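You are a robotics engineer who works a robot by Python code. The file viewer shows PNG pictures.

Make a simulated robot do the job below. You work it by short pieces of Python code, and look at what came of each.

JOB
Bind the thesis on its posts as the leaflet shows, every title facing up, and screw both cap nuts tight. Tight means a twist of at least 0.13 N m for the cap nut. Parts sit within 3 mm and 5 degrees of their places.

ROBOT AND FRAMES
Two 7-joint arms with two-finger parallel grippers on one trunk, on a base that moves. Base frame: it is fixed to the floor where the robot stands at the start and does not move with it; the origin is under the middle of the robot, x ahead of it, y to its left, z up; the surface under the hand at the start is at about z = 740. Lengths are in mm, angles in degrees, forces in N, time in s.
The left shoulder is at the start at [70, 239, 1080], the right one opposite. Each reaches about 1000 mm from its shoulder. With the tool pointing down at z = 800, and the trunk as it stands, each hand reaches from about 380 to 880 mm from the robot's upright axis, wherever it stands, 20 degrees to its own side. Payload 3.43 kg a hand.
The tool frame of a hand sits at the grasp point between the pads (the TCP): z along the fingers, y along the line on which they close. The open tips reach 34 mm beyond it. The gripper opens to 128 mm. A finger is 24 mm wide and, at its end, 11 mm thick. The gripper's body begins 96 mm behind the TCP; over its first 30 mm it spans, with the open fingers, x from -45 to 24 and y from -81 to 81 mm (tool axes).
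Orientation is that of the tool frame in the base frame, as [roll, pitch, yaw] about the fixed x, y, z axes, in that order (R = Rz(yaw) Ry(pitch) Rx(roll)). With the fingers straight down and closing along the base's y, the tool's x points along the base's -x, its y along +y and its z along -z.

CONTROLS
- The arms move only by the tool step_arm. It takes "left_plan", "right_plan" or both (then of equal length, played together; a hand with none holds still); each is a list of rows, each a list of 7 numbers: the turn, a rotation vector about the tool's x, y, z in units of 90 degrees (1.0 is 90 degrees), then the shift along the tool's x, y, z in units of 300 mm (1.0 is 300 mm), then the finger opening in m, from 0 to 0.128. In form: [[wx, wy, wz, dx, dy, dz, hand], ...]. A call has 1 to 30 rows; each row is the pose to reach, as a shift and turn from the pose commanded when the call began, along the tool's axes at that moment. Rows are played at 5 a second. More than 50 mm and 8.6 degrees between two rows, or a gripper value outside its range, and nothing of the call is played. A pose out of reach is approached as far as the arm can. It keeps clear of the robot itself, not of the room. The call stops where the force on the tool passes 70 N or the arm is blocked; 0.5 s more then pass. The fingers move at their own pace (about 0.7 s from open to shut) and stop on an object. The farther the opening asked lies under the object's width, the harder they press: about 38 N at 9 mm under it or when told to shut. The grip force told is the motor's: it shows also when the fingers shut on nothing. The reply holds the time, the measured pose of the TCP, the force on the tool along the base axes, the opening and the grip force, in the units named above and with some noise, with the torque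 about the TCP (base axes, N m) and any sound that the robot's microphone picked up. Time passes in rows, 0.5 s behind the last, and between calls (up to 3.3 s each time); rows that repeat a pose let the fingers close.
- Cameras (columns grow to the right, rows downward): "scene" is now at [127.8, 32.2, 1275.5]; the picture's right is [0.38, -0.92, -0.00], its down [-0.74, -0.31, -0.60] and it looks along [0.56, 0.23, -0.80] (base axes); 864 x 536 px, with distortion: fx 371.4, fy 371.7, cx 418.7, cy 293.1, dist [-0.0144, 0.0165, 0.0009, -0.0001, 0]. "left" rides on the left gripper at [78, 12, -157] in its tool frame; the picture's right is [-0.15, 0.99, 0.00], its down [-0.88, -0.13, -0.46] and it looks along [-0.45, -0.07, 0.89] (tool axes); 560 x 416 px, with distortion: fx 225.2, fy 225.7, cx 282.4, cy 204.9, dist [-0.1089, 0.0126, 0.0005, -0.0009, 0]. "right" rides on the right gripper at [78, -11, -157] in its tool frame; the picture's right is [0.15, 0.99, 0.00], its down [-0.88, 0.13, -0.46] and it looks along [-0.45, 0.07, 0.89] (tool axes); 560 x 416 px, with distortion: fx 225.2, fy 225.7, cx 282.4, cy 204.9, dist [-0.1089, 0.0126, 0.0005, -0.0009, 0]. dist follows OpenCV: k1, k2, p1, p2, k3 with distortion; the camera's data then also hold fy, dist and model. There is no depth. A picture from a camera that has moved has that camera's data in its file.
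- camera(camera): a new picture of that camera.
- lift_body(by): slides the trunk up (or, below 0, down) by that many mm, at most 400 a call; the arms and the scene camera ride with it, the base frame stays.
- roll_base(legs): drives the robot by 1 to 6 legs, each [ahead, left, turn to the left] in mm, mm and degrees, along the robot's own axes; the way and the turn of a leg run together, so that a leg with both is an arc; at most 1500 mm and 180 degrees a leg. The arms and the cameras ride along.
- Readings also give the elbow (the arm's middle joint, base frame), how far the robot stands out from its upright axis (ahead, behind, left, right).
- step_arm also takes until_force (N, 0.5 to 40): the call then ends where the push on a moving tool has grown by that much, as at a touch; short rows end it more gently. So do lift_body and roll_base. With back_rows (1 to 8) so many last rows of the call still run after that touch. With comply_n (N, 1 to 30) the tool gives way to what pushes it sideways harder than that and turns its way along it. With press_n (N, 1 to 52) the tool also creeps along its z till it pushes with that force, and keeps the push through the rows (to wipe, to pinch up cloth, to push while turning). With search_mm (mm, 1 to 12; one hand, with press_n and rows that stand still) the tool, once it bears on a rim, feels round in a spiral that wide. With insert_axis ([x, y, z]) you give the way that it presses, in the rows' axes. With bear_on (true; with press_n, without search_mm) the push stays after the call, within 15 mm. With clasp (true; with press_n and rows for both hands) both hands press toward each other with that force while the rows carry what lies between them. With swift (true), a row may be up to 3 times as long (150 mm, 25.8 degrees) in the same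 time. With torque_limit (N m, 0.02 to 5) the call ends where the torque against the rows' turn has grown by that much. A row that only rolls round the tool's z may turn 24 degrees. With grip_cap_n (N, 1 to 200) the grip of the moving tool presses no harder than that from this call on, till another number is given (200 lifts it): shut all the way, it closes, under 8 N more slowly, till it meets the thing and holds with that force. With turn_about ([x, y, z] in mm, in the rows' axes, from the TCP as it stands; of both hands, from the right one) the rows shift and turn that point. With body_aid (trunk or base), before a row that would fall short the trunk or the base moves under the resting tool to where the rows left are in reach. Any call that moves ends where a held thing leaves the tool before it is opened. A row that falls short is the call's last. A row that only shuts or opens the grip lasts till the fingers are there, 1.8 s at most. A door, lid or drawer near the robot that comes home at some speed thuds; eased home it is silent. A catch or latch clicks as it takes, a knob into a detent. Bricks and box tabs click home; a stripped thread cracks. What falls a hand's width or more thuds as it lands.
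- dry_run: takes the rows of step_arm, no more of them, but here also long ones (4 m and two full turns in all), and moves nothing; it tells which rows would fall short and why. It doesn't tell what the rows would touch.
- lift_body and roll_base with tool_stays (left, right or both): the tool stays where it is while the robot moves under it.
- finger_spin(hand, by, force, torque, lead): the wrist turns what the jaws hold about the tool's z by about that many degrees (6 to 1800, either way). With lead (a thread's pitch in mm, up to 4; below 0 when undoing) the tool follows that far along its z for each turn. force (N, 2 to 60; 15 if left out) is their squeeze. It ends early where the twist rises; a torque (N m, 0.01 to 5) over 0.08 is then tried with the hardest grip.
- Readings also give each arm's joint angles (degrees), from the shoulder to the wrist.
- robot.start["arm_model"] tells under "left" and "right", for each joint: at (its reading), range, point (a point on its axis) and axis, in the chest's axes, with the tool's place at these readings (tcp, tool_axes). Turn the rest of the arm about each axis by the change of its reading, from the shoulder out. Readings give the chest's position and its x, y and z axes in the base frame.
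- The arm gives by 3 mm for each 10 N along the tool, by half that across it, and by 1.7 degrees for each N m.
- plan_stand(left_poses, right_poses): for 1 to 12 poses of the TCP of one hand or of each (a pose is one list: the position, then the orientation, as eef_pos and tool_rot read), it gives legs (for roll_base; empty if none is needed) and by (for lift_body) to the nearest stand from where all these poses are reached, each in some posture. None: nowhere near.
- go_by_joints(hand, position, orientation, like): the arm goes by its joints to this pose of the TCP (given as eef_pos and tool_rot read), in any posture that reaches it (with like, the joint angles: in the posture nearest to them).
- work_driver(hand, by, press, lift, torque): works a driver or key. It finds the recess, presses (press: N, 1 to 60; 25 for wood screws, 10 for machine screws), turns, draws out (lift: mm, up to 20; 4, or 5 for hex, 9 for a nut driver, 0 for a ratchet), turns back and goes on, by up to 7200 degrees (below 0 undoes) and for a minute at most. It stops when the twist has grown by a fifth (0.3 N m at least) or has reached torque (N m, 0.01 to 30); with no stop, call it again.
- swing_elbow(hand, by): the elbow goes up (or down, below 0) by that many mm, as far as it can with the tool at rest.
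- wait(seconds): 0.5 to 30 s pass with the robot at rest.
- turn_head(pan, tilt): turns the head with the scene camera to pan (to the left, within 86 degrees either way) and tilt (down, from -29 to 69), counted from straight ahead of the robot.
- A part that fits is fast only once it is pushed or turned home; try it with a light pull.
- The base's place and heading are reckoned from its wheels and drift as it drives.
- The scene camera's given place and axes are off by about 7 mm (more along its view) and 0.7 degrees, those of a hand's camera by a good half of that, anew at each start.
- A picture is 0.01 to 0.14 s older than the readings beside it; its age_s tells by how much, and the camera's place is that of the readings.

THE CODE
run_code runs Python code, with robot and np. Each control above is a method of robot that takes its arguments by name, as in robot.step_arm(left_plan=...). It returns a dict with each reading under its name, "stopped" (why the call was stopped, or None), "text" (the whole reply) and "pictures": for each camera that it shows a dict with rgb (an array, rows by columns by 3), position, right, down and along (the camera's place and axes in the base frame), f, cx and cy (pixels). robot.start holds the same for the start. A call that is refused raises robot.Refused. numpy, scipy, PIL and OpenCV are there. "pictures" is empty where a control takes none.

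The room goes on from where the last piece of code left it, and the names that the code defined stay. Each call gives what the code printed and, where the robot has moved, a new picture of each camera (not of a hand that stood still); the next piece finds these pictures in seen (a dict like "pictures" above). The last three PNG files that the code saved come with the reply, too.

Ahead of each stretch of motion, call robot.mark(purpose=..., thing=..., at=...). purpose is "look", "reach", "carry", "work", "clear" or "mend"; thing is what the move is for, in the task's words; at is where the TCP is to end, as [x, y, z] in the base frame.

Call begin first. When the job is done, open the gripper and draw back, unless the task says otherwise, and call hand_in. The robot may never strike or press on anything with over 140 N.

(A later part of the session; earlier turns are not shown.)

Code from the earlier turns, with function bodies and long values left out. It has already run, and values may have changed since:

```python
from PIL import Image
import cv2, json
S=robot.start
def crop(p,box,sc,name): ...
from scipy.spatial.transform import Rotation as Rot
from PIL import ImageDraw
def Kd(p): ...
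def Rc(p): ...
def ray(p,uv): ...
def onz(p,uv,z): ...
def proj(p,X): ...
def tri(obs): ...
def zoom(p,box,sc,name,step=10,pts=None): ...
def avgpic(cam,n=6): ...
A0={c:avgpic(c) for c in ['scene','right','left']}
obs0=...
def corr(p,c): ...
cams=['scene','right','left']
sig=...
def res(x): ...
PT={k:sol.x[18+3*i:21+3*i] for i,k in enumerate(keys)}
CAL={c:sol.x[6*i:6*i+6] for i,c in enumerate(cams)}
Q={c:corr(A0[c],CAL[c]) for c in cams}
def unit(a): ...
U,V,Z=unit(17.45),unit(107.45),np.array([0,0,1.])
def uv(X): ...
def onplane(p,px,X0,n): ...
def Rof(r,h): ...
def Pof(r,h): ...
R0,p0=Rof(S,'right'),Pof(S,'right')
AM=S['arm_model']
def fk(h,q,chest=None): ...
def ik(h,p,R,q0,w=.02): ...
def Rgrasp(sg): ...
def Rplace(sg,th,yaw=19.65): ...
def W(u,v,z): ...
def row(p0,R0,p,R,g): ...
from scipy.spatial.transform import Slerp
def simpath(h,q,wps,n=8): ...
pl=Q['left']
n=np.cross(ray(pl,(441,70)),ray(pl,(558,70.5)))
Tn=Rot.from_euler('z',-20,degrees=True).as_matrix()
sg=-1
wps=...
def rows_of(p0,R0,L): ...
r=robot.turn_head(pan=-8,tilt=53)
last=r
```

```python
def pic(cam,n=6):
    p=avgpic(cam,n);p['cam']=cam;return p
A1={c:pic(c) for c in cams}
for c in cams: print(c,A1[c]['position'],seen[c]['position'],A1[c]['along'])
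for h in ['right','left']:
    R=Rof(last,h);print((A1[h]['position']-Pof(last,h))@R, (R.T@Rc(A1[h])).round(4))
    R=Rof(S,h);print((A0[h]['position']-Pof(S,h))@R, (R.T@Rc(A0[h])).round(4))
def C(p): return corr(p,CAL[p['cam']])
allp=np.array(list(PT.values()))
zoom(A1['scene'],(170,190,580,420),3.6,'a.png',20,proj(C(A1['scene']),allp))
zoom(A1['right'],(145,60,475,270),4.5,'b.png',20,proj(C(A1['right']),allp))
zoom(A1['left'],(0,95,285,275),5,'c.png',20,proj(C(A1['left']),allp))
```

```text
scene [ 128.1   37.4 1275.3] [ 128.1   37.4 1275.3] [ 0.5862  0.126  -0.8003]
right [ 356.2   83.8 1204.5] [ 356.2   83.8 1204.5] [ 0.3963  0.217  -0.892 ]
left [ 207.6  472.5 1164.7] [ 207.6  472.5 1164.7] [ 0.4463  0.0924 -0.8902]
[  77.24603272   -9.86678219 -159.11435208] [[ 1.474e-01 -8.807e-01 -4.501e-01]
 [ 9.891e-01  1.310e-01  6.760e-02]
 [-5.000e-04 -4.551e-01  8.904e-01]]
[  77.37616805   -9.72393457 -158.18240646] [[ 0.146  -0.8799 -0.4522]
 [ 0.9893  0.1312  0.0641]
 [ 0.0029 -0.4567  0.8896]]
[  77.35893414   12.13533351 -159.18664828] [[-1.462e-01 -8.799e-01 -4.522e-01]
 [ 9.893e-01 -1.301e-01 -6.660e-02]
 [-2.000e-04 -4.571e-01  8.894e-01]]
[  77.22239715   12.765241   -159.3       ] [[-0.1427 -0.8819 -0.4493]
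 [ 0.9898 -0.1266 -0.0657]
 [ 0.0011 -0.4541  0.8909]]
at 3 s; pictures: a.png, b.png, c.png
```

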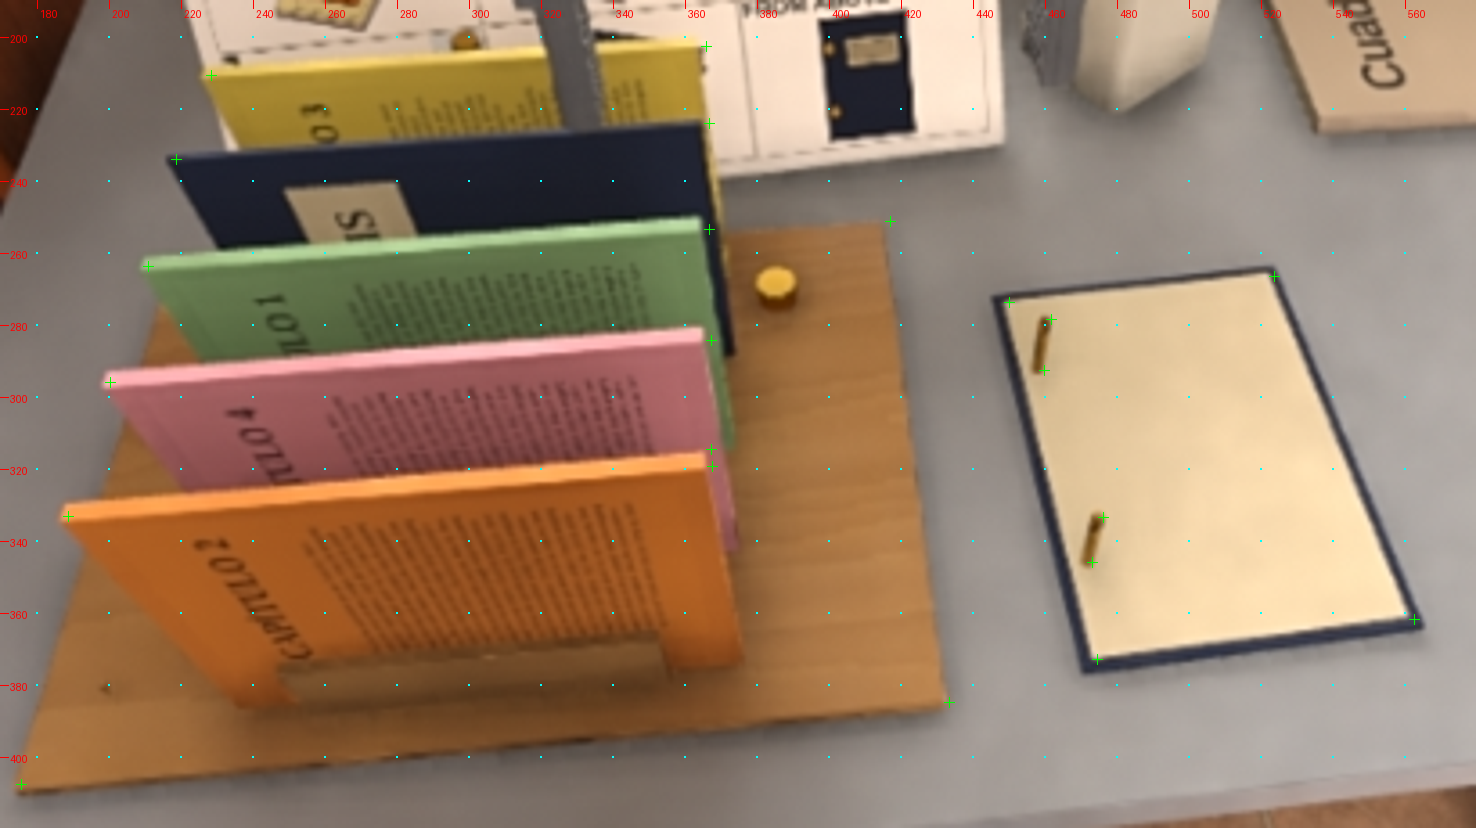

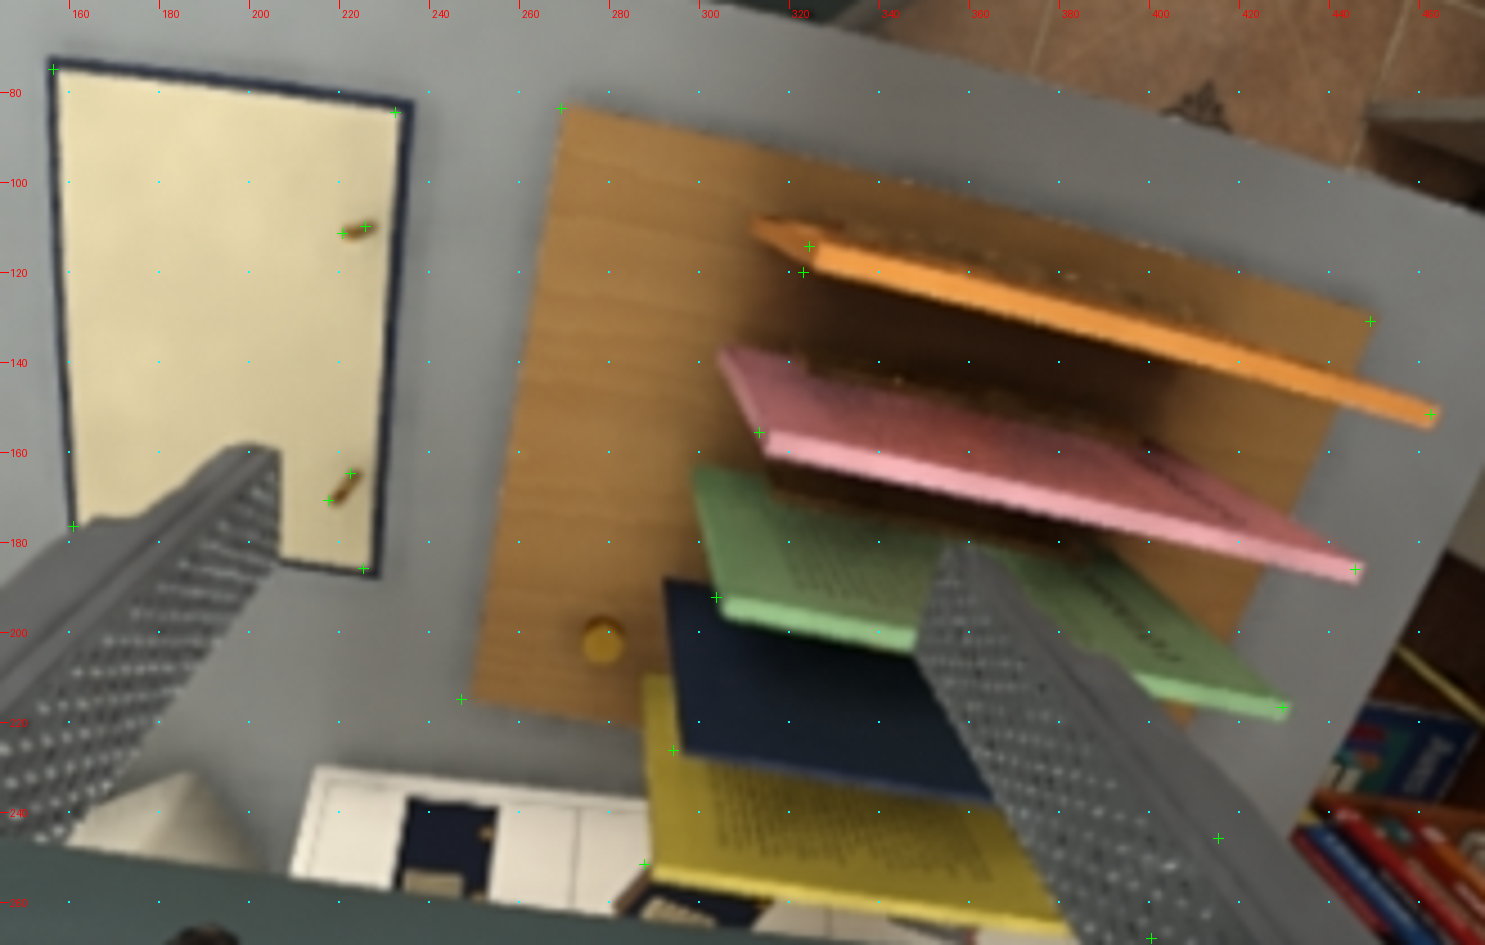

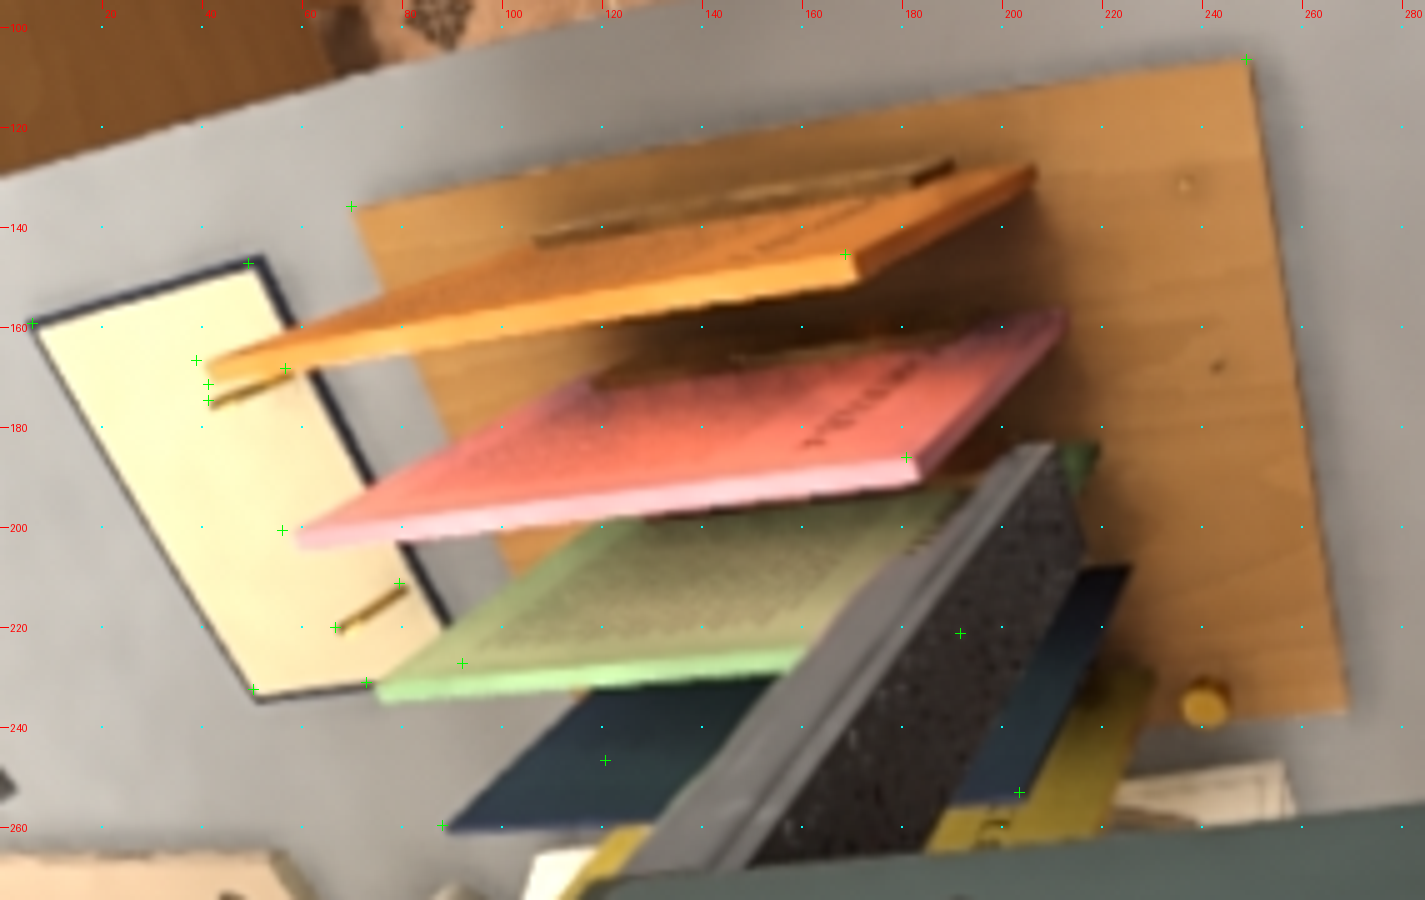

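```python
from scipy.ndimage import map_coordinates, gaussian_filter1d
PAR={};PRI={}
def addp(n,v,sg,mu=None):
    PAR[n]=np.array(v,float).reshape(-1);PRI[n]=(PAR[n].copy() if mu is None else np.array(mu,float)*np.ones(len(PAR[n])),np.array(sg,float)*np.ones(len(PAR[n])))
for c in cams: addp('cal_'+c,CAL[c],sig[c],0)
addp('st0',np.zeros(6),[5,5,.5,.05,.05,.6])
PICS={}
def addpic(n,p):
    PICS[n]=p;p['name']=n;p['R']=Rc(p);addp('d_'+n,np.zeros(6),[.3,.3,.3,.04,.04,.04])
for c in cams: addpic(c+'0',A0[c]);A0[c]['st0']=True;addpic(c+'1',A1[c])
def rv(w): return cv2.Rodrigues(np.radians(np.array(w,float)))[0]
def campose(n,P=None):
    P=P or PAR;p=PICS[n];c=P['cal_'+p['cam']]+P['d_'+n]
    o=p['position']+p['R']@c[:3];R=p['R']@rv(c[3:])
    if p.get('st0'): T=rv(P['st0'][3:]);o=T@o+P['st0'][:3];R=T@R
    return o,R
def CP(n):
    o,R=campose(n);q=dict(PICS[n]);q['position']=o;q['right'],q['down'],q['along']=R.T;return q
def nrm(p,uvs):
    K,d=Kd(p)
    n=cv2.undistortPointsIter(np.array(uvs,float).reshape(-1,1,2),K,d,None,None,(3,100,1e-9)).reshape(-1,2)
    return np.c_[n,np.ones(len(n))]
# object frames: x = head, y = spine side, z = title normal; origin: middle of fore-edge (sheets), middle between posts (book)
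addp('book',[485.2,23.4,743.5,19.65],[20,20,5,5]); addp('binner',[101.6,-101.6,8.3,-135.6],5); addp('post',[55,40],[2,3])
addp('dim',[210,150,7],[1,4,1]);addp('dimb',[214,153,3],[3,4,1])
for c,u in zip('opgby',[383.5,438,492.7,548,602.4]): addp('sh_'+c,[u,136.3,899+(2 if c=='b' else 0),0,0,0],[10,10,5,1.5,.1,1])
def f_book(P): b=P['book'];return b[:3],rv([0,0,b[3]])
Rrack=np.array([V,-Z,-U]).T
def f_sheet(c):
    def f(P):
        a=P['sh_'+c];return W(*a[:3]),rv(V*a[3]+U*a[4]+Z*a[5])@Rrack
    return f
def corner(fr,dn,sx,sy,sz): # sx +-1 head/foot, sy 0 fore 1 spine, sz +-1 title/back
    def f(P):
        o,R=fr(P);d=P[dn];return o+R@np.array([sx*d[0]/2,sy*d[1],sz*d[2]/2])
    return f
def sc_(c,sx,sy,sz): return corner(f_sheet(c),'dimb' if c=='b' else 'dim',sx,sy,sz)
def bin_(i,j):
    def f(P):
        o,R=f_book(P);return o+R@np.array([P['binner'][i],P['binner'][2+j],0])
    return f
def post_(sx,top,fb=None):
    def f(P):
        o,R=(fb or f_book)(P);return o+R@np.array([sx*P['post'][0],0,top*P['post'][1]])
    return f
def free_(n,X):
    addp('pt_'+n,X,50);return lambda P:P['pt_'+n]
FN={'inNL':bin_(1,0),'inNR':bin_(1,1),'inFR':bin_(0,1),'inFL':bin_(0,0),'pNb':post_(-1,0),'pNt':post_(-1,1),'pFb':post_(1,0),'pFt':post_(1,1)}
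for c in 'opgby':
    for a,sy in (('T',0),('B',1)):
        for b,sz in (('F',1),('B',-1)):
            for d,sx in (('L',1),('R',-1)): FN[c+a+b+d]=sc_(c,sx,sy,sz)
for k in ['BNL','BNR','BFR']: FN[k]=free_(k,PT[k])
FN['nutR']=free_('nutR',[553,181,760]);FN['nutL']=free_('nutL',[506,435,760])
PO={};EO={};XO={}
def addpt(n,k,px,sg=.4): PO[(n,k)]=(nrm(PICS[n],[px])[0],sg,px)
for k,o in obs0.items():
    for p,px in o: addpt(p['cam']+'0',k,px,.5)
def zp(box,sc,X,Y): return (box[0]+X/sc-.5,box[1]+Y/sc-.5)
for k,XY in dict(oTFL=(60,521),oTFR=(704,468),pTFL=(102,386),pTFR=(703,341),gTFL=(140,268),gTFR=(701,229),bTFL=(166,161),yTFL=(202,76),inNL=(1094,660),inNR=(1408,617),inFR=(1269,273),inFL=(1004,302),pNb=(1088,562),pNt=(1098,517),pFb=(1038,369),pFt=(1046,317),BNL=(14,790),BNR=(945,704),BFR=(884,221),nutR=(776,283)).items(): addpt('scene1',k,zp((170,190),3.6,*XY),.6)
for k,XY in dict(oTFR=(819,244),oTFL=(1441,409),pTFR=(768,432),pTFL=(1365,566),gTFR=(724,597),gTFL=(1291,705),inNL=(401,113),inNR=(58,68),inFL=(371,570),pNb=(372,227),pNt=(348,234),pFb=(357,475),pFt=(336,501),BNR=(567,106),nutR=(603,645)).items(): addpt('right1',k,zp((145,60),4.5,*XY),.6)
for k,XY in dict(oTFL=(853,257),oTFR=(203,364),pTFL=(915,459),pTFR=(291,533),gTFR=(373,686),bTFL=(1026,796),pFb=(405,589),pFt=(339,630),pNt=(213,404),BNL=(1250,61),nutL=(1206,709)).items(): addpt('left1',k,zp((0,95),5,*XY),.6)
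addpt('scene0','nutR',(428.4,266.9));addpt('left0','nutL',(327.5,172.8))
def resid(P,detail=False,pics=None):
    cp={n:campose(n,P) for n in (pics or PICS)};out={};cache={}
    def g(k):
        if k not in cache: cache[k]=FN[k](P)
        return cache[k]
    for (n,k),(v,sg,_) in PO.items():
        if n not in cp: continue
        o,R=cp[n];x=(g(k)-o)@R;out[(n,k)]=(x[:2]/x[2]-v[:2])*PICS[n]['f']/(1 if detail else sg)
    for (n,a,b),(v,sg,_) in EO.items():
        if n not in cp: continue
        o,R=cp[n];x=(g(a)-o)@R;y=(g(b)-o)@R
        l=np.array([x[1]*y[2]-x[2]*y[1],x[2]*y[0]-x[0]*y[2],x[0]*y[1]-x[1]*y[0]]);l/=np.hypot(l[0],l[1]);out[(n,a,b)]=v@l*PICS[n]['f']/(1 if detail else sg)
    for k,f in XO.items(): out[k]=np.atleast_1d(f(P))
    return out
def solve(names=None,pics=None,nfev=15):
    names=names or list(PAR);ix=np.cumsum([0]+[len(PAR[n]) for n in names])
    def un(x):
        P=dict(PAR);P.update({n:x[ix[i]:ix[i+1]] for i,n in enumerate(names)});return P
    def f(x):
        P=un(x);r=np.concatenate(list(resid(P,pics=pics).values()))
        r=np.sign(r)*np.sqrt(8*(np.sqrt(1+r*r/4)-1))
        return np.concatenate([r]+[(P[n]-PRI[n][0])/PRI[n][1] for n in names])
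    x=np.concatenate([PAR[n] for n in names])
    for it in range(nfev):
        r=f(x);J=np.array([(f(x+1e-3*e)-r)/1e-3 for e in np.eye(len(x))]).T
        H=J.T@J;dx=-np.linalg.solve(H,J.T@r);t=1
        while t>.01 and (f(x+t*dx)**2).sum()>(r**2).sum(): t/=2
        x=x+t*dx
        if np.abs(t*dx).max()<.02: break
    PAR.update(un(x));sd=np.sqrt(np.diag(np.linalg.inv(H)))
    global SD;SD={n:sd[ix[i]:ix[i+1]] for i,n in enumerate(names)}
    print('chi2',(f(x)**2).sum().round(1),'n',len(r)-len(x),'it',it)
def show(*ns):
    for n in ns: print(n,PAR[n].round(2),'+-',SD.get(n,np.zeros(1)).round(2))
np.set_printoptions(suppress=True,linewidth=160)
import time;t=time.time();solve();print(time.time()-t)
show(*[n for n in PAR if not n.startswith('d_')])
```

```text
chi2 56.0 n 216 it 3
0.43682265281677246
cal_scene [ 0.56  1.23 -4.65  0.14  0.61  0.18] +- [1.46 1.62 1.7  0.16 0.15 0.12]
cal_right [ 0.71  0.89  7.96  0.29  0.19 -0.03] +- [1.21 1.29 1.6  0.15 0.12 0.13]
cal_left [-0.37 -0.33 -5.48 -0.1  -0.28  0.15] +- [1.39 1.31 1.64 0.14 0.13 0.13]
st0 [-0.1   0.91  0.23 -0.   -0.02  0.19] +- [0.78 0.91 0.39 0.04 0.04 0.07]
book [484.14  26.2  744.22  19.82] +- [1.64 1.4  1.94 0.18]
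binner [ 101.22 -101.43    8.46 -134.86] +- [0.72 0.51 0.42 0.69]
post [54.91 40.28] +- [0.29 0.63]
dim [210.19 150.     7.21] +- [0.64 4.   0.4 ]
dimb [213.27 153.     3.  ] +- [0.92 4.   1.  ]
sh_o [383.01 139.   899.27  -0.18  -0.04   0.08] +- [1.27 1.14 1.53 1.44 0.09 0.17]
sh_p [437.49 138.92 899.4    0.01   0.03   0.12] +- [1.34 1.2  1.54 1.5  0.09 0.18]
sh_g [492.17 138.72 899.65   0.01   0.01   0.23] +- [1.43 1.27 1.55 1.5  0.09 0.2 ]
sh_b [547.28 139.39 901.29  -0.01  -0.01   0.47] +- [1.71 1.36 1.71 1.5  0.1  0.29]
sh_y [601.71 138.89 898.88   0.     0.01   0.19] +- [1.67 1.45 1.64 1.5  0.1  0.28]
pt_BNL [238.9  417.92 746.16] +- [1.49 1.54 2.  ]
pt_BNR [352.29  58.59 745.4 ] +- [1.5  1.31 2.54]
pt_BFR [618.54 141.2  745.09] +- [3.56 1.96 4.15]
pt_nutR [550.92 183.35 760.52] +- [3.72 1.93 4.79]
pt_nutL [504.44 436.92 762.02] +- [2.62 1.8  4.39]
at 3 s; pictures: none, as the robot has not moved
```

```python
def lin(p):
    if 'lin' not in p: p['lin']=(p['rgb']/255.)
    return p['lin']
def findedge(n,a,b,t0=.08,t1=.92,w=2.0,sg=.2,minfrac=.5,thr=.02,pol=0,store=True):
    p=CP(n);img=lin(PICS[n]);A,B=FN[a](PAR),FN[b](PAR)
    L=np.linalg.norm(np.diff(proj(p,[A+(B-A)*t0,A+(B-A)*t1]),axis=0));N=int(max(6,min(L,150)))
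    ts=np.linspace(t0,t1,N);q=proj(p,A+np.outer(ts,B-A));d=proj(p,A+np.outer(ts+1e-3,B-A))-q;d/=np.linalg.norm(d,axis=1)[:,None];nn=np.c_[-d[:,1],d[:,0]]
    ss=np.arange(-w-1,w+1.01,.1);G=q[:,None]+nn[:,None]*ss[None,:,None]
    pr=np.stack([map_coordinates(img[...,c],[G[...,1],G[...,0]],order=3,mode='nearest') for c in range(3)],-1)
    pr=gaussian_filter1d(pr,1.5,axis=0)
    gv=gaussian_filter1d(pr,4,axis=1,order=1)*10
    g=np.linalg.norm(gv,axis=2)
    m=np.abs(ss)<=w;i=g[:,m].argmax(1);s_=ss[m][i];gm=g[:,m].max(1)
    ok=(i>0)&(i<m.sum()-1)&(gm>thr)&(q[:,0]>3)&(q[:,1]>3)&(q[:,0]<img.shape[1]-4)&(q[:,1]<img.shape[0]-4)
    if ok.sum()<max(5,minfrac*N): EO.pop((n,a,b),None);return None
    idx=np.where(ok)[0];best=None;rs=np.random.RandomState(0)
    for _ in range(80):
        j,k=rs.choice(idx,2,replace=False);pred=s_[j]+(s_[k]-s_[j])*(ts-ts[j])/(ts[k]-ts[j]);inl=ok&(np.abs(s_-pred)<.3)
        if best is None or inl.sum()>best.sum(): best=inl
    if best.sum()<max(5,minfrac*N): EO.pop((n,a,b),None);return None
    co=np.polyfit(ts[best],s_[best],1);ii=np.where(best)[0];ii=ii[[int(len(ii)*.15),int(len(ii)*.85)]]
    px=q[ii]+nn[ii]*np.polyval(co,ts[ii])[:,None]
    if store: EO[(n,a,b)]=(nrm(PICS[n],px),sg,(q+nn*s_[:,None])[best])
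    return np.polyval(co,ts[ii]).round(2)
def overlay(n,box,sc,name,extra=None):
    im=Image.fromarray(PICS[n]['rgb']).crop(box);im=im.resize((int(im.width*sc),int(im.height*sc)),Image.BICUBIC);d=ImageDraw.Draw(im)
    T=lambda q:((q[0]+.5-box[0])*sc,(q[1]+.5-box[1])*sc)
    for (m,a,b),(v,sg,px) in EO.items():
        if m==n:
            for q in px[::2]: x,y=T(q);d.rectangle([x-1,y-1,x,y],fill='cyan')
    if extra is not None:
        for q in proj(CP(n),extra): x,y=T(q);d.line([x-4,y,x+4,y],fill='red');d.line([x,y-4,x,y+4],fill='red')
    im.save(name)
bookE=[('inNL','inNR'),('inNR','inFR'),('inFR','inFL'),('inFL','inNL')]
for n in list(PICS):
    E=list(bookE)
    for c in 'opgy': E+=[(c+'TFL',c+'TFR'),(c+'TBL',c+'TBR')]
    E+=[('bTBL','bTBR')]
    for a,b in E: findedge(n,a,b,w=1.3,minfrac=.4)
    if n.startswith('scene'):
        for c in 'opgby':
            findedge(n,c+'TFL',c+'BFL',.05,.9 if c=='o' else .35,w=2);findedge(n,c+'TBR',c+'BBR',.05,.9,w=2,sg=.5)
        findedge(n,'oBFR','oBFL',.02,.13,w=3)
    if n.startswith('right'):
        for c in 'opgby': findedge(n,c+'TBR',c+'BBR',.05,.9,w=2,sg=.3)
    if n=='left1':
        for c in 'op': findedge(n,c+'TBL',c+'BBL',.05,.9,w=2,sg=.3)
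        for c in 'opgb': findedge(n,c+'TFR',c+'BFR',.05,.5,w=2,sg=.3)
addpt('scene0','oBFR',(404.1,368.9),.6);addpt('scene1','oBFR',zp((170,190),3.6,743,664),.6);addpt('scene1','bBFR',zp((170,190),3.6,735,355),.6);addpt('right1','bBFR',zp((145,60),4.5,664,577),.6);addpt('right0','bBFR',zp((325,65),6,325,725),.6)
addpt('left1','bBFL',zp((0,95),5,1131,564),.6);addpt('left0','bBFL',zp((90,5),5,1069,698),.6);addpt('left1','oBFL',zp((0,95),5,1035,164),.6);addpt('left1','pBFL',zp((0,95),5,1068,308),.6)
solve();show(*[n for n in PAR if not n.startswith('d_')])
for k,v in resid(PAR,True).items():
    if np.abs(v).max()>.7: print(k,v.round(2))
overlay('scene1',(170,190,580,420),3.6,'a.png');overlay('right1',(145,60,475,270),4.5,'b.png');overlay('left1',(0,95,285,275),5,'c.png')
```

```text
chi2 259.9 n 452 it 3
cal_scene [ 1.41  0.89 -4.54  0.14  0.53  0.23] +- [1.12 1.25 1.6  0.1  0.11 0.11]
cal_right [ 0.11  0.95  8.55  0.28  0.25 -0.01] +- [1.09 1.19 1.5  0.1  0.09 0.12]
cal_left [-0.41 -0.01 -6.22 -0.09 -0.21  0.16] +- [1.31 1.25 1.56 0.09 0.09 0.12]
st0 [-0.02  0.29  0.03  0.01 -0.01  0.29] +- [0.71 0.76 0.33 0.04 0.04 0.04]
book [484.6   26.3  743.86  19.88] +- [1.46 1.31 1.76 0.14]
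binner [ 101.65 -101.4     8.54 -135.21] +- [0.45 0.39 0.26 0.51]
post [54.9 40.4] +- [0.27 0.52]
dim [210.12 150.41   7.38] +- [0.61 0.8  0.06]
dimb [213.71 149.94   3.63] +- [0.69 1.54 0.34]
sh_o [382.89 138.65 899.16   0.12  -0.05   0.14] +- [1.17 1.06 1.51 0.13 0.07 0.14]
sh_p [437.51 138.6  899.41   0.08   0.04   0.19] +- [1.24 1.12 1.51 0.18 0.08 0.14]
sh_g [492.23 138.57 899.48  -0.03   0.01   0.23] +- [1.32 1.19 1.52 0.27 0.08 0.14]
sh_b [547.87 139.42 900.23   0.62  -0.06   0.04] +- [1.44 1.27 1.57 0.31 0.09 0.17]
sh_y [601.52 139.03 899.33  -0.67   0.05   0.32] +- [1.55 1.37 1.57 0.62 0.09 0.18]
pt_BNL [238.7  417.89 746.46] +- [1.36 1.41 1.9 ]
pt_BNR [352.79  58.6  745.03] +- [1.35 1.22 2.45]
pt_BFR [618.05 141.3  745.8 ] +- [3.35 1.85 3.94]
pt_nutR [551.52 183.6  760.08] +- [3.5  1.86 4.53]
pt_nutL [504.32 437.45 762.11] +- [2.48 1.71 4.31]
('scene0', 'oTFL') [0.02 0.72]
('scene0', 'bTFR') [-0.11  0.79]
('scene1', 'gTFL') [0.07 0.87]
('scene1', 'yTFL') [-0.22  0.75]
('left1', 'oTFL') [-0.45 -0.75]
('left1', 'pTFL') [-0.7  -0.26]
('scene0', 'bTBL', 'bTBR') [0.79 0.62]
('scene0', 'yTFL', 'yBFL') [-0.09  1.55]
('right0', 'yTBR', 'yBBR') [-1.23 -0.75]
('right1', 'inFR', 'inFL') [-1.02  0.21]
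at 3 s; pictures: a.png, b.png, c.png
```

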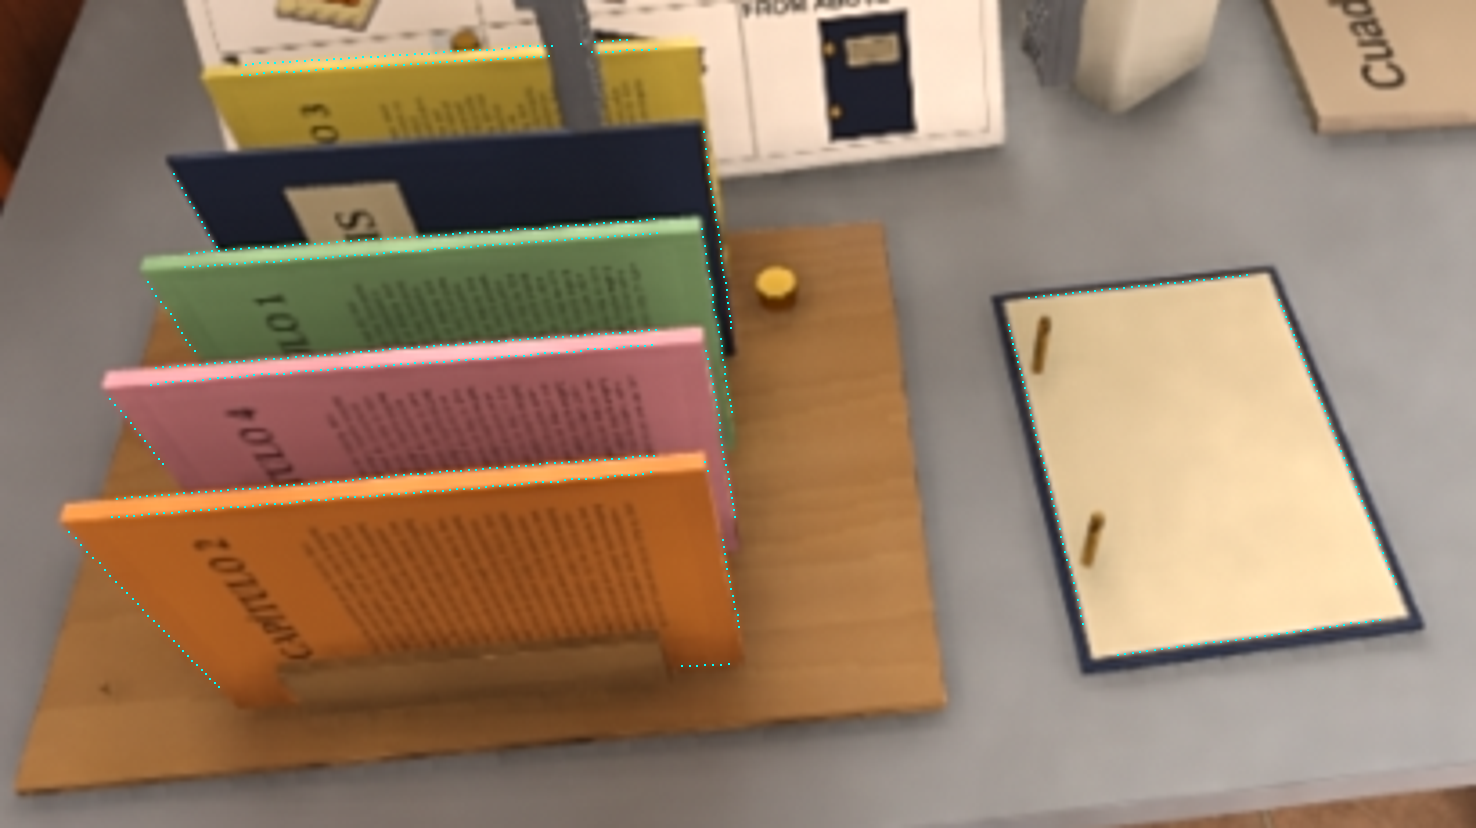

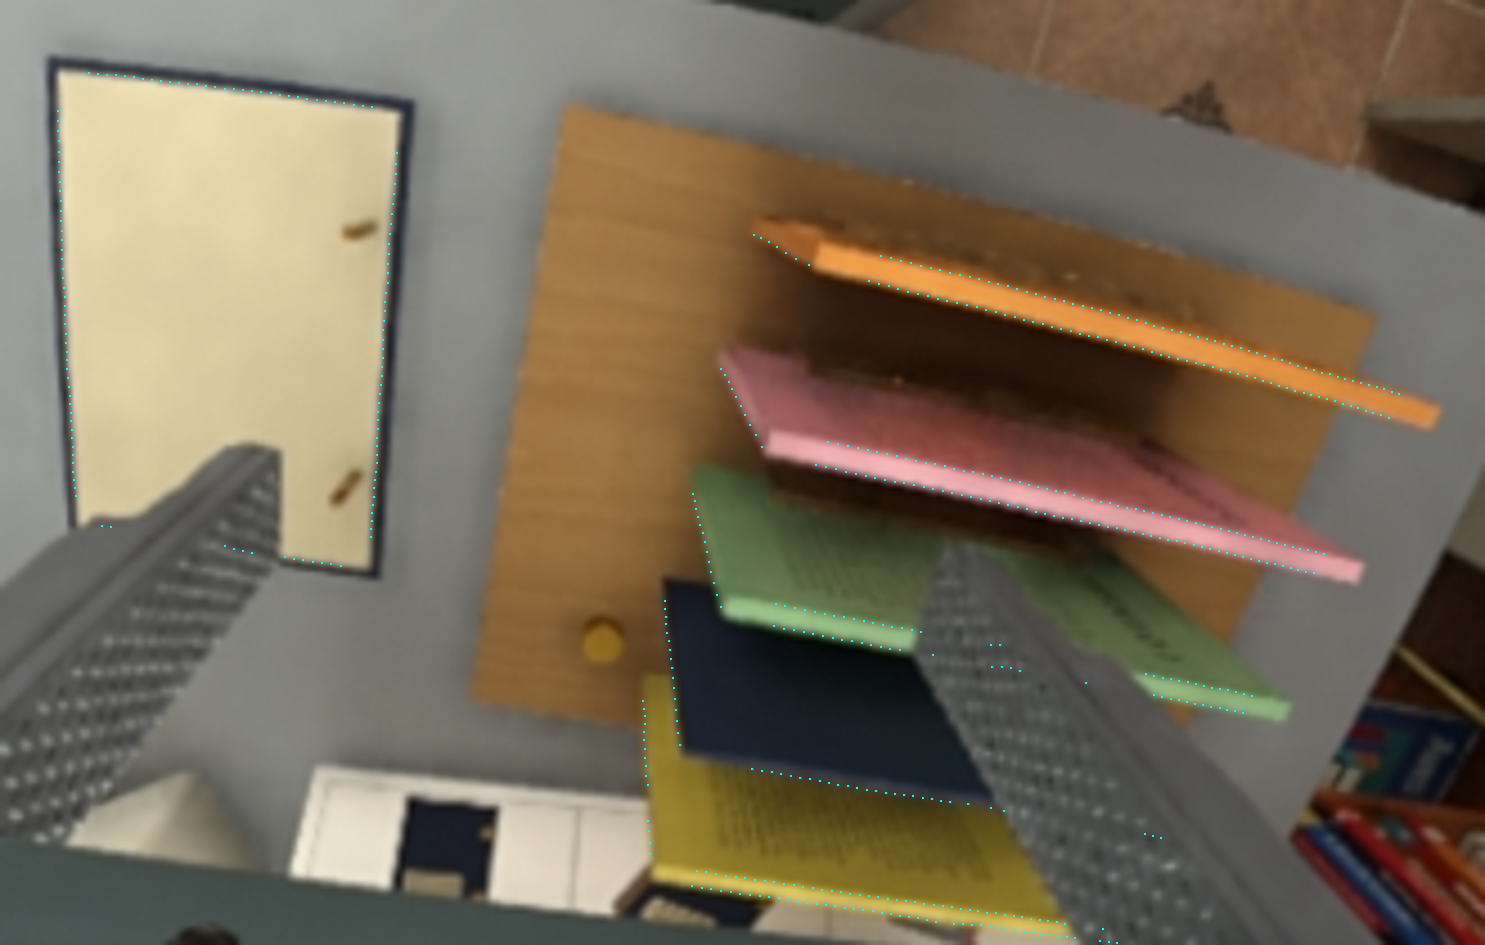

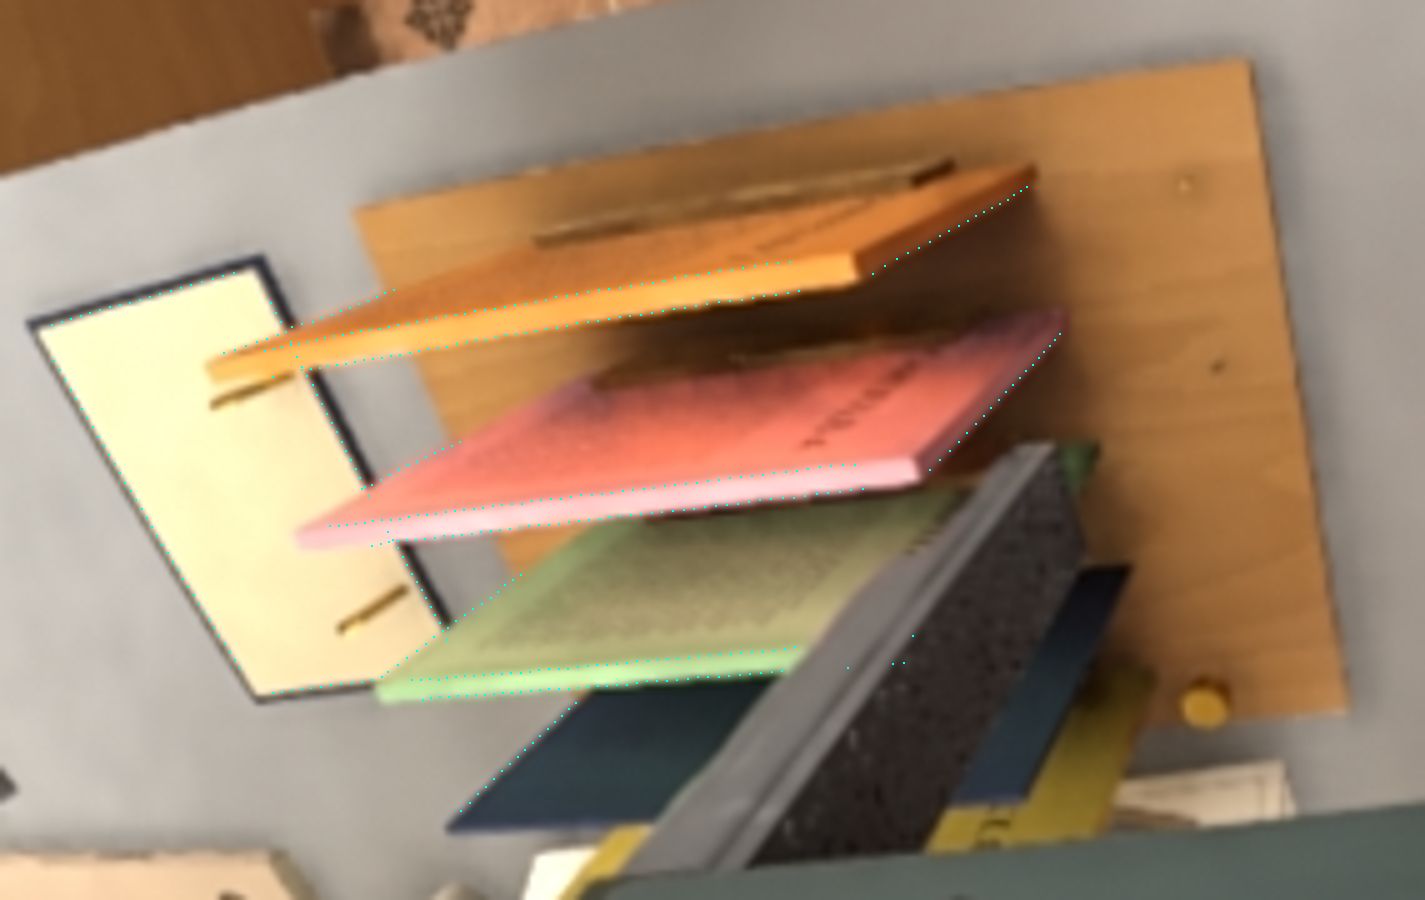

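```python
for k in [('scene0','yTFL','yBFL'),('right0','yTBR','yBBR'),('right1','inFR','inFL')]: EO.pop(k,None)
CMD={'right':[np.array([424.8,120.0,1045.9]),Rot.from_euler('xyz',[-179.95,-0.1,-159.65],degrees=True).as_matrix(),128.],
     'left':[np.array([283.9,486.7,1005.3]),Rot.from_euler('xyz',[-179.95,-0.05,-159.7],degrees=True).as_matrix(),128.]}
LOG=[]
def brief(r,h='right'):
    F=np.array(r[h+'_force']);M=np.array(r[h+'_moment'])
    print('t',r['clock'],'uvz',uv(Pof(r,h)),'err',uv(Pof(r,h)-CMD[h][0]),np.degrees(Rot.from_matrix(Rof(r,h)@CMD[h][1].T).as_rotvec()@np.array([U,V,Z]).T).round(2),'F',uv(F),'M',(uv(M*100)/100).round(2),'open',r[h+'_opening'],r[h+'_finger_force'],'stop',r['stopped'])
    known=('clock','left_','right_','trunk','robot x','stands','chest','head')
    for l in r['text'].split('\n'):
        if not l.startswith(known): print('   >',l)
def play(h,L,**kw):
    global last
    p,R,g=CMD[h]
    r=robot.step_arm(**{h+'_plan':rows_of(p,R,L)},**kw);last=r
    if r['stopped']: CMD[h]=[Pof(r,h),Rof(r,h),L[-1][2]]
    else: CMD[h]=[np.array(L[-1][0]),L[-1][1],L[-1][2]]
    LOG.append((h,list(CMD[h]),r));brief(r,h);return r
def path(h,wps,smax=38,amax=7.5,blend=25,start=None):
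    # polyline through the waypoints (p,R,g), corners rounded, eased at both ends
    K=[tuple(start or CMD[h])]+list(wps);P=[];Qs=[];G=[]
    for (p,R,g),(p1,R1,g1) in zip(K,K[1:]):
        c=max(np.linalg.norm(p1-p)/smax,np.degrees(Rot.from_matrix(R.T@R1).magnitude())/amax,.2);n=int(c*40)+1
        t=np.arange(n)/n;P+=list(p+np.outer(t,p1-p));G+=list(g+t*(g1-g));Qs+=list(Slerp([0,1],Rot.from_matrix([R,R1]))(t).as_matrix())
    P.append(K[-1][0]);G.append(K[-1][2]);Qs.append(K[-1][1])
    D=np.c_[np.array(P),np.array(Qs).reshape(-1,9),G];m=max(2,int(40*blend/smax))
    D=np.r_[np.repeat(D[:1],2*m,0),D,np.repeat(D[-1:],2*m,0)]
    D=np.stack([np.convolve(D[:,i],np.ones(2*m+1)/(2*m+1),'valid') for i in range(13)],1)
    N=int(np.ceil((len(D)-1)/40));out=[]
    for i in np.linspace(0,len(D)-1,N+1)[1:].round().astype(int):
        u_,_,vt=np.linalg.svd(D[i,3:12].reshape(3,3));out.append((D[i,:3],u_@vt,D[i,12]))
    return out
def go(h,wps,smax=38,amax=7.5,blend=25,**kw):
    L=path(h,wps,smax,amax,blend)
    for i in range(0,len(L),30):
        d=robot.dry_run(**{h+'_plan':rows_of(CMD[h][0],CMD[h][1],L[i:i+30])})['text']
        if 'every row' not in d: print(d);return None
        r=play(h,L[i:i+30],**kw)
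        if r['stopped']: break
    return r
RG=rv([0,0,.2])@Rgrasp(-1)
robot.mark(purpose='reach',thing='pink chapter',at=W(437.5,138.6,899).tolist())
r=go('right',[(W(437.5,125,985),RG,45),(W(437.5,138.6,948),RG,34)])
print(r['right_joint angles'],r['chest position'])
```

```text
t 7.3 uvz [437.5 137.4 949.4] err [ 0.  -1.2  1.4] [-0.1  -0.    0.15] F [-0.3 -0.2  0.3] M [ 0.02 -0.05  0.04] open 34.1 0.0 stop None
   > right joints allow a turn about the tool's z of: [190.0, -190.0]
[107.4, 1.8, -91.3, 105.0, -73.5, 85.0, 14.8] [2.7, 2.9, 1080.2]
at 7 s; pictures: scene, right
```

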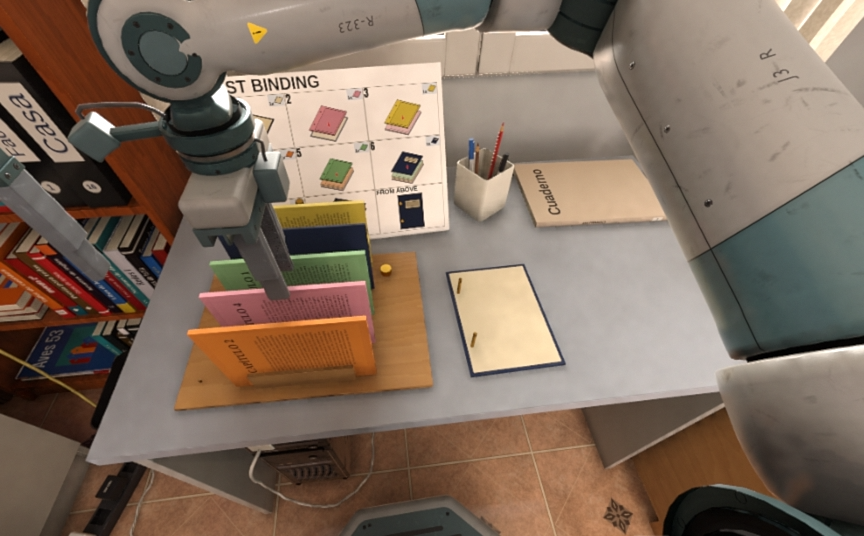

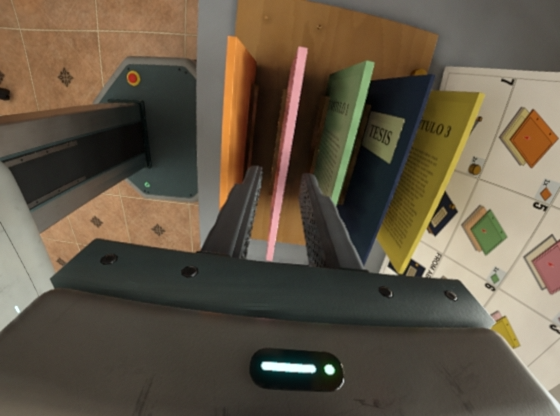

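```python
addpic('right2',pic('right'));addpic('scene2',pic('scene'));addpic('left2',pic('left'))
R=Rof(last,'right');print((PICS['right2']['position']-Pof(last,'right'))@R,(PICS['right2']['position']-CMD['right'][0])@CMD['right'][1],(CMD['right'][1].T@PICS['right2']['R']).round(4))
print(PICS['scene2']['position'],PICS['scene2']['along'],PICS['left2']['position'],PICS['left2']['along'])
n='right2'
for c in 'opgby':
    print(c,findedge(n,c+'TFL',c+'TFR',.03,.45,w=2.5),findedge(n,c+'TBL',c+'TBR',.03,.45,w=2.5),findedge(n,c+'TFL',c+'BFL',.05,.7,w=2.5) if c!='p' else findedge(n,'pTFL','pTBL',.25,.75,w=3,sg=.4))
for a,b in bookE: findedge('scene2',a,b,w=1.5)
solve();show(*[n for n in PAR if not n.startswith('d_')],'d_right2')
overlay('right2',(200,20,500,280),4.5,'a.png',[FN[c+'T'+f+'L'](PAR) for c in 'opgby' for f in 'FB'])
zoom(PICS['scene2'],(170,170,330,320),8,'b.png')
zoom(PICS['left2'],(0,0,560,416),2,'c.png',40)
```

```text
[  78.75840597  -10.96418456 -158.6377009 ] [  77.82235618  -11.13149607 -159.9       ] [[ 0.1467 -0.8793 -0.4531]
 [ 0.9892  0.13    0.0681]
 [-0.001  -0.4582  0.8888]]
[ 127.8   38.1 1275.2] [ 0.5864  0.1255 -0.8002] [ 207.5  472.5 1164.7] [ 0.4463  0.0924 -0.8902]
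o [-1.03 -0.88] [-1.04 -0.71] None
p [-1.67 -1.1 ] [-1.55 -1.34] None
g [-1.93 -1.51] [-1.71 -1.31] None
b [-1.83 -1.61] [1.89 1.78] None
y [-2.22 -1.88] [-1.68 -1.43] None
chi2 329.9 n 474 it 5
cal_scene [ 2.23  1.18 -3.84  0.22  0.48  0.29] +- [1.01 1.18 1.52 0.08 0.1  0.1 ]
cal_right [-0.48  0.8   9.18  0.23  0.29  0.04] +- [0.67 1.06 1.45 0.08 0.08 0.11]
cal_left [-0.98  0.58 -5.99 -0.12 -0.17  0.21] +- [1.25 0.9  1.46 0.08 0.09 0.11]
st0 [ 0.03  0.52  0.01  0.02 -0.01  0.28] +- [0.67 0.71 0.33 0.04 0.03 0.04]
book [485.11  26.36 743.97  19.84] +- [0.97 1.07 1.61 0.13]
binner [ 101.69 -101.31    8.54 -134.96] +- [0.41 0.34 0.26 0.42]
post [54.87 40.37] +- [0.26 0.52]
dim [209.98 150.26   7.35] +- [0.5  0.74 0.05]
dimb [213.7  149.95   2.52] +- [0.58 1.51 0.23]
sh_o [383.48 138.23 899.25   0.06  -0.02   0.11] +- [0.76 0.9  1.44 0.12 0.07 0.12]
sh_p [438.12 138.22 899.48   0.05   0.04   0.12] +- [0.77 0.94 1.44 0.17 0.08 0.13]
sh_g [492.82 138.18 899.62  -0.08   0.02   0.15] +- [0.81 1.   1.45 0.26 0.08 0.13]
sh_b [548.15 138.86 900.5    0.71  -0.07   0.19] +- [0.91 1.06 1.5  0.29 0.09 0.16]
sh_y [601.81 138.32 899.9    1.84  -0.01   0.04] +- [0.99 1.15 1.49 0.83 0.09 0.17]
pt_BNL [239.69 417.85 746.68] +- [0.79 1.37 1.76]
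pt_BNR [353.47  58.72 745.09] +- [0.97 1.05 2.34]
pt_BFR [618.67 141.25 746.02] +- [3.05 1.71 3.87]
pt_nutR [551.8 183.4 760.8] +- [3.24 1.77 4.47]
pt_nutL [505.3  437.21 762.18] +- [2.01 1.68 4.26]
d_right2 [-0.04 -0.11  0.19  0.   -0.   -0.02] +- [0.3  0.29 0.27 0.04 0.04 0.04]
at 7 s; pictures: a.png, b.png, c.png
```

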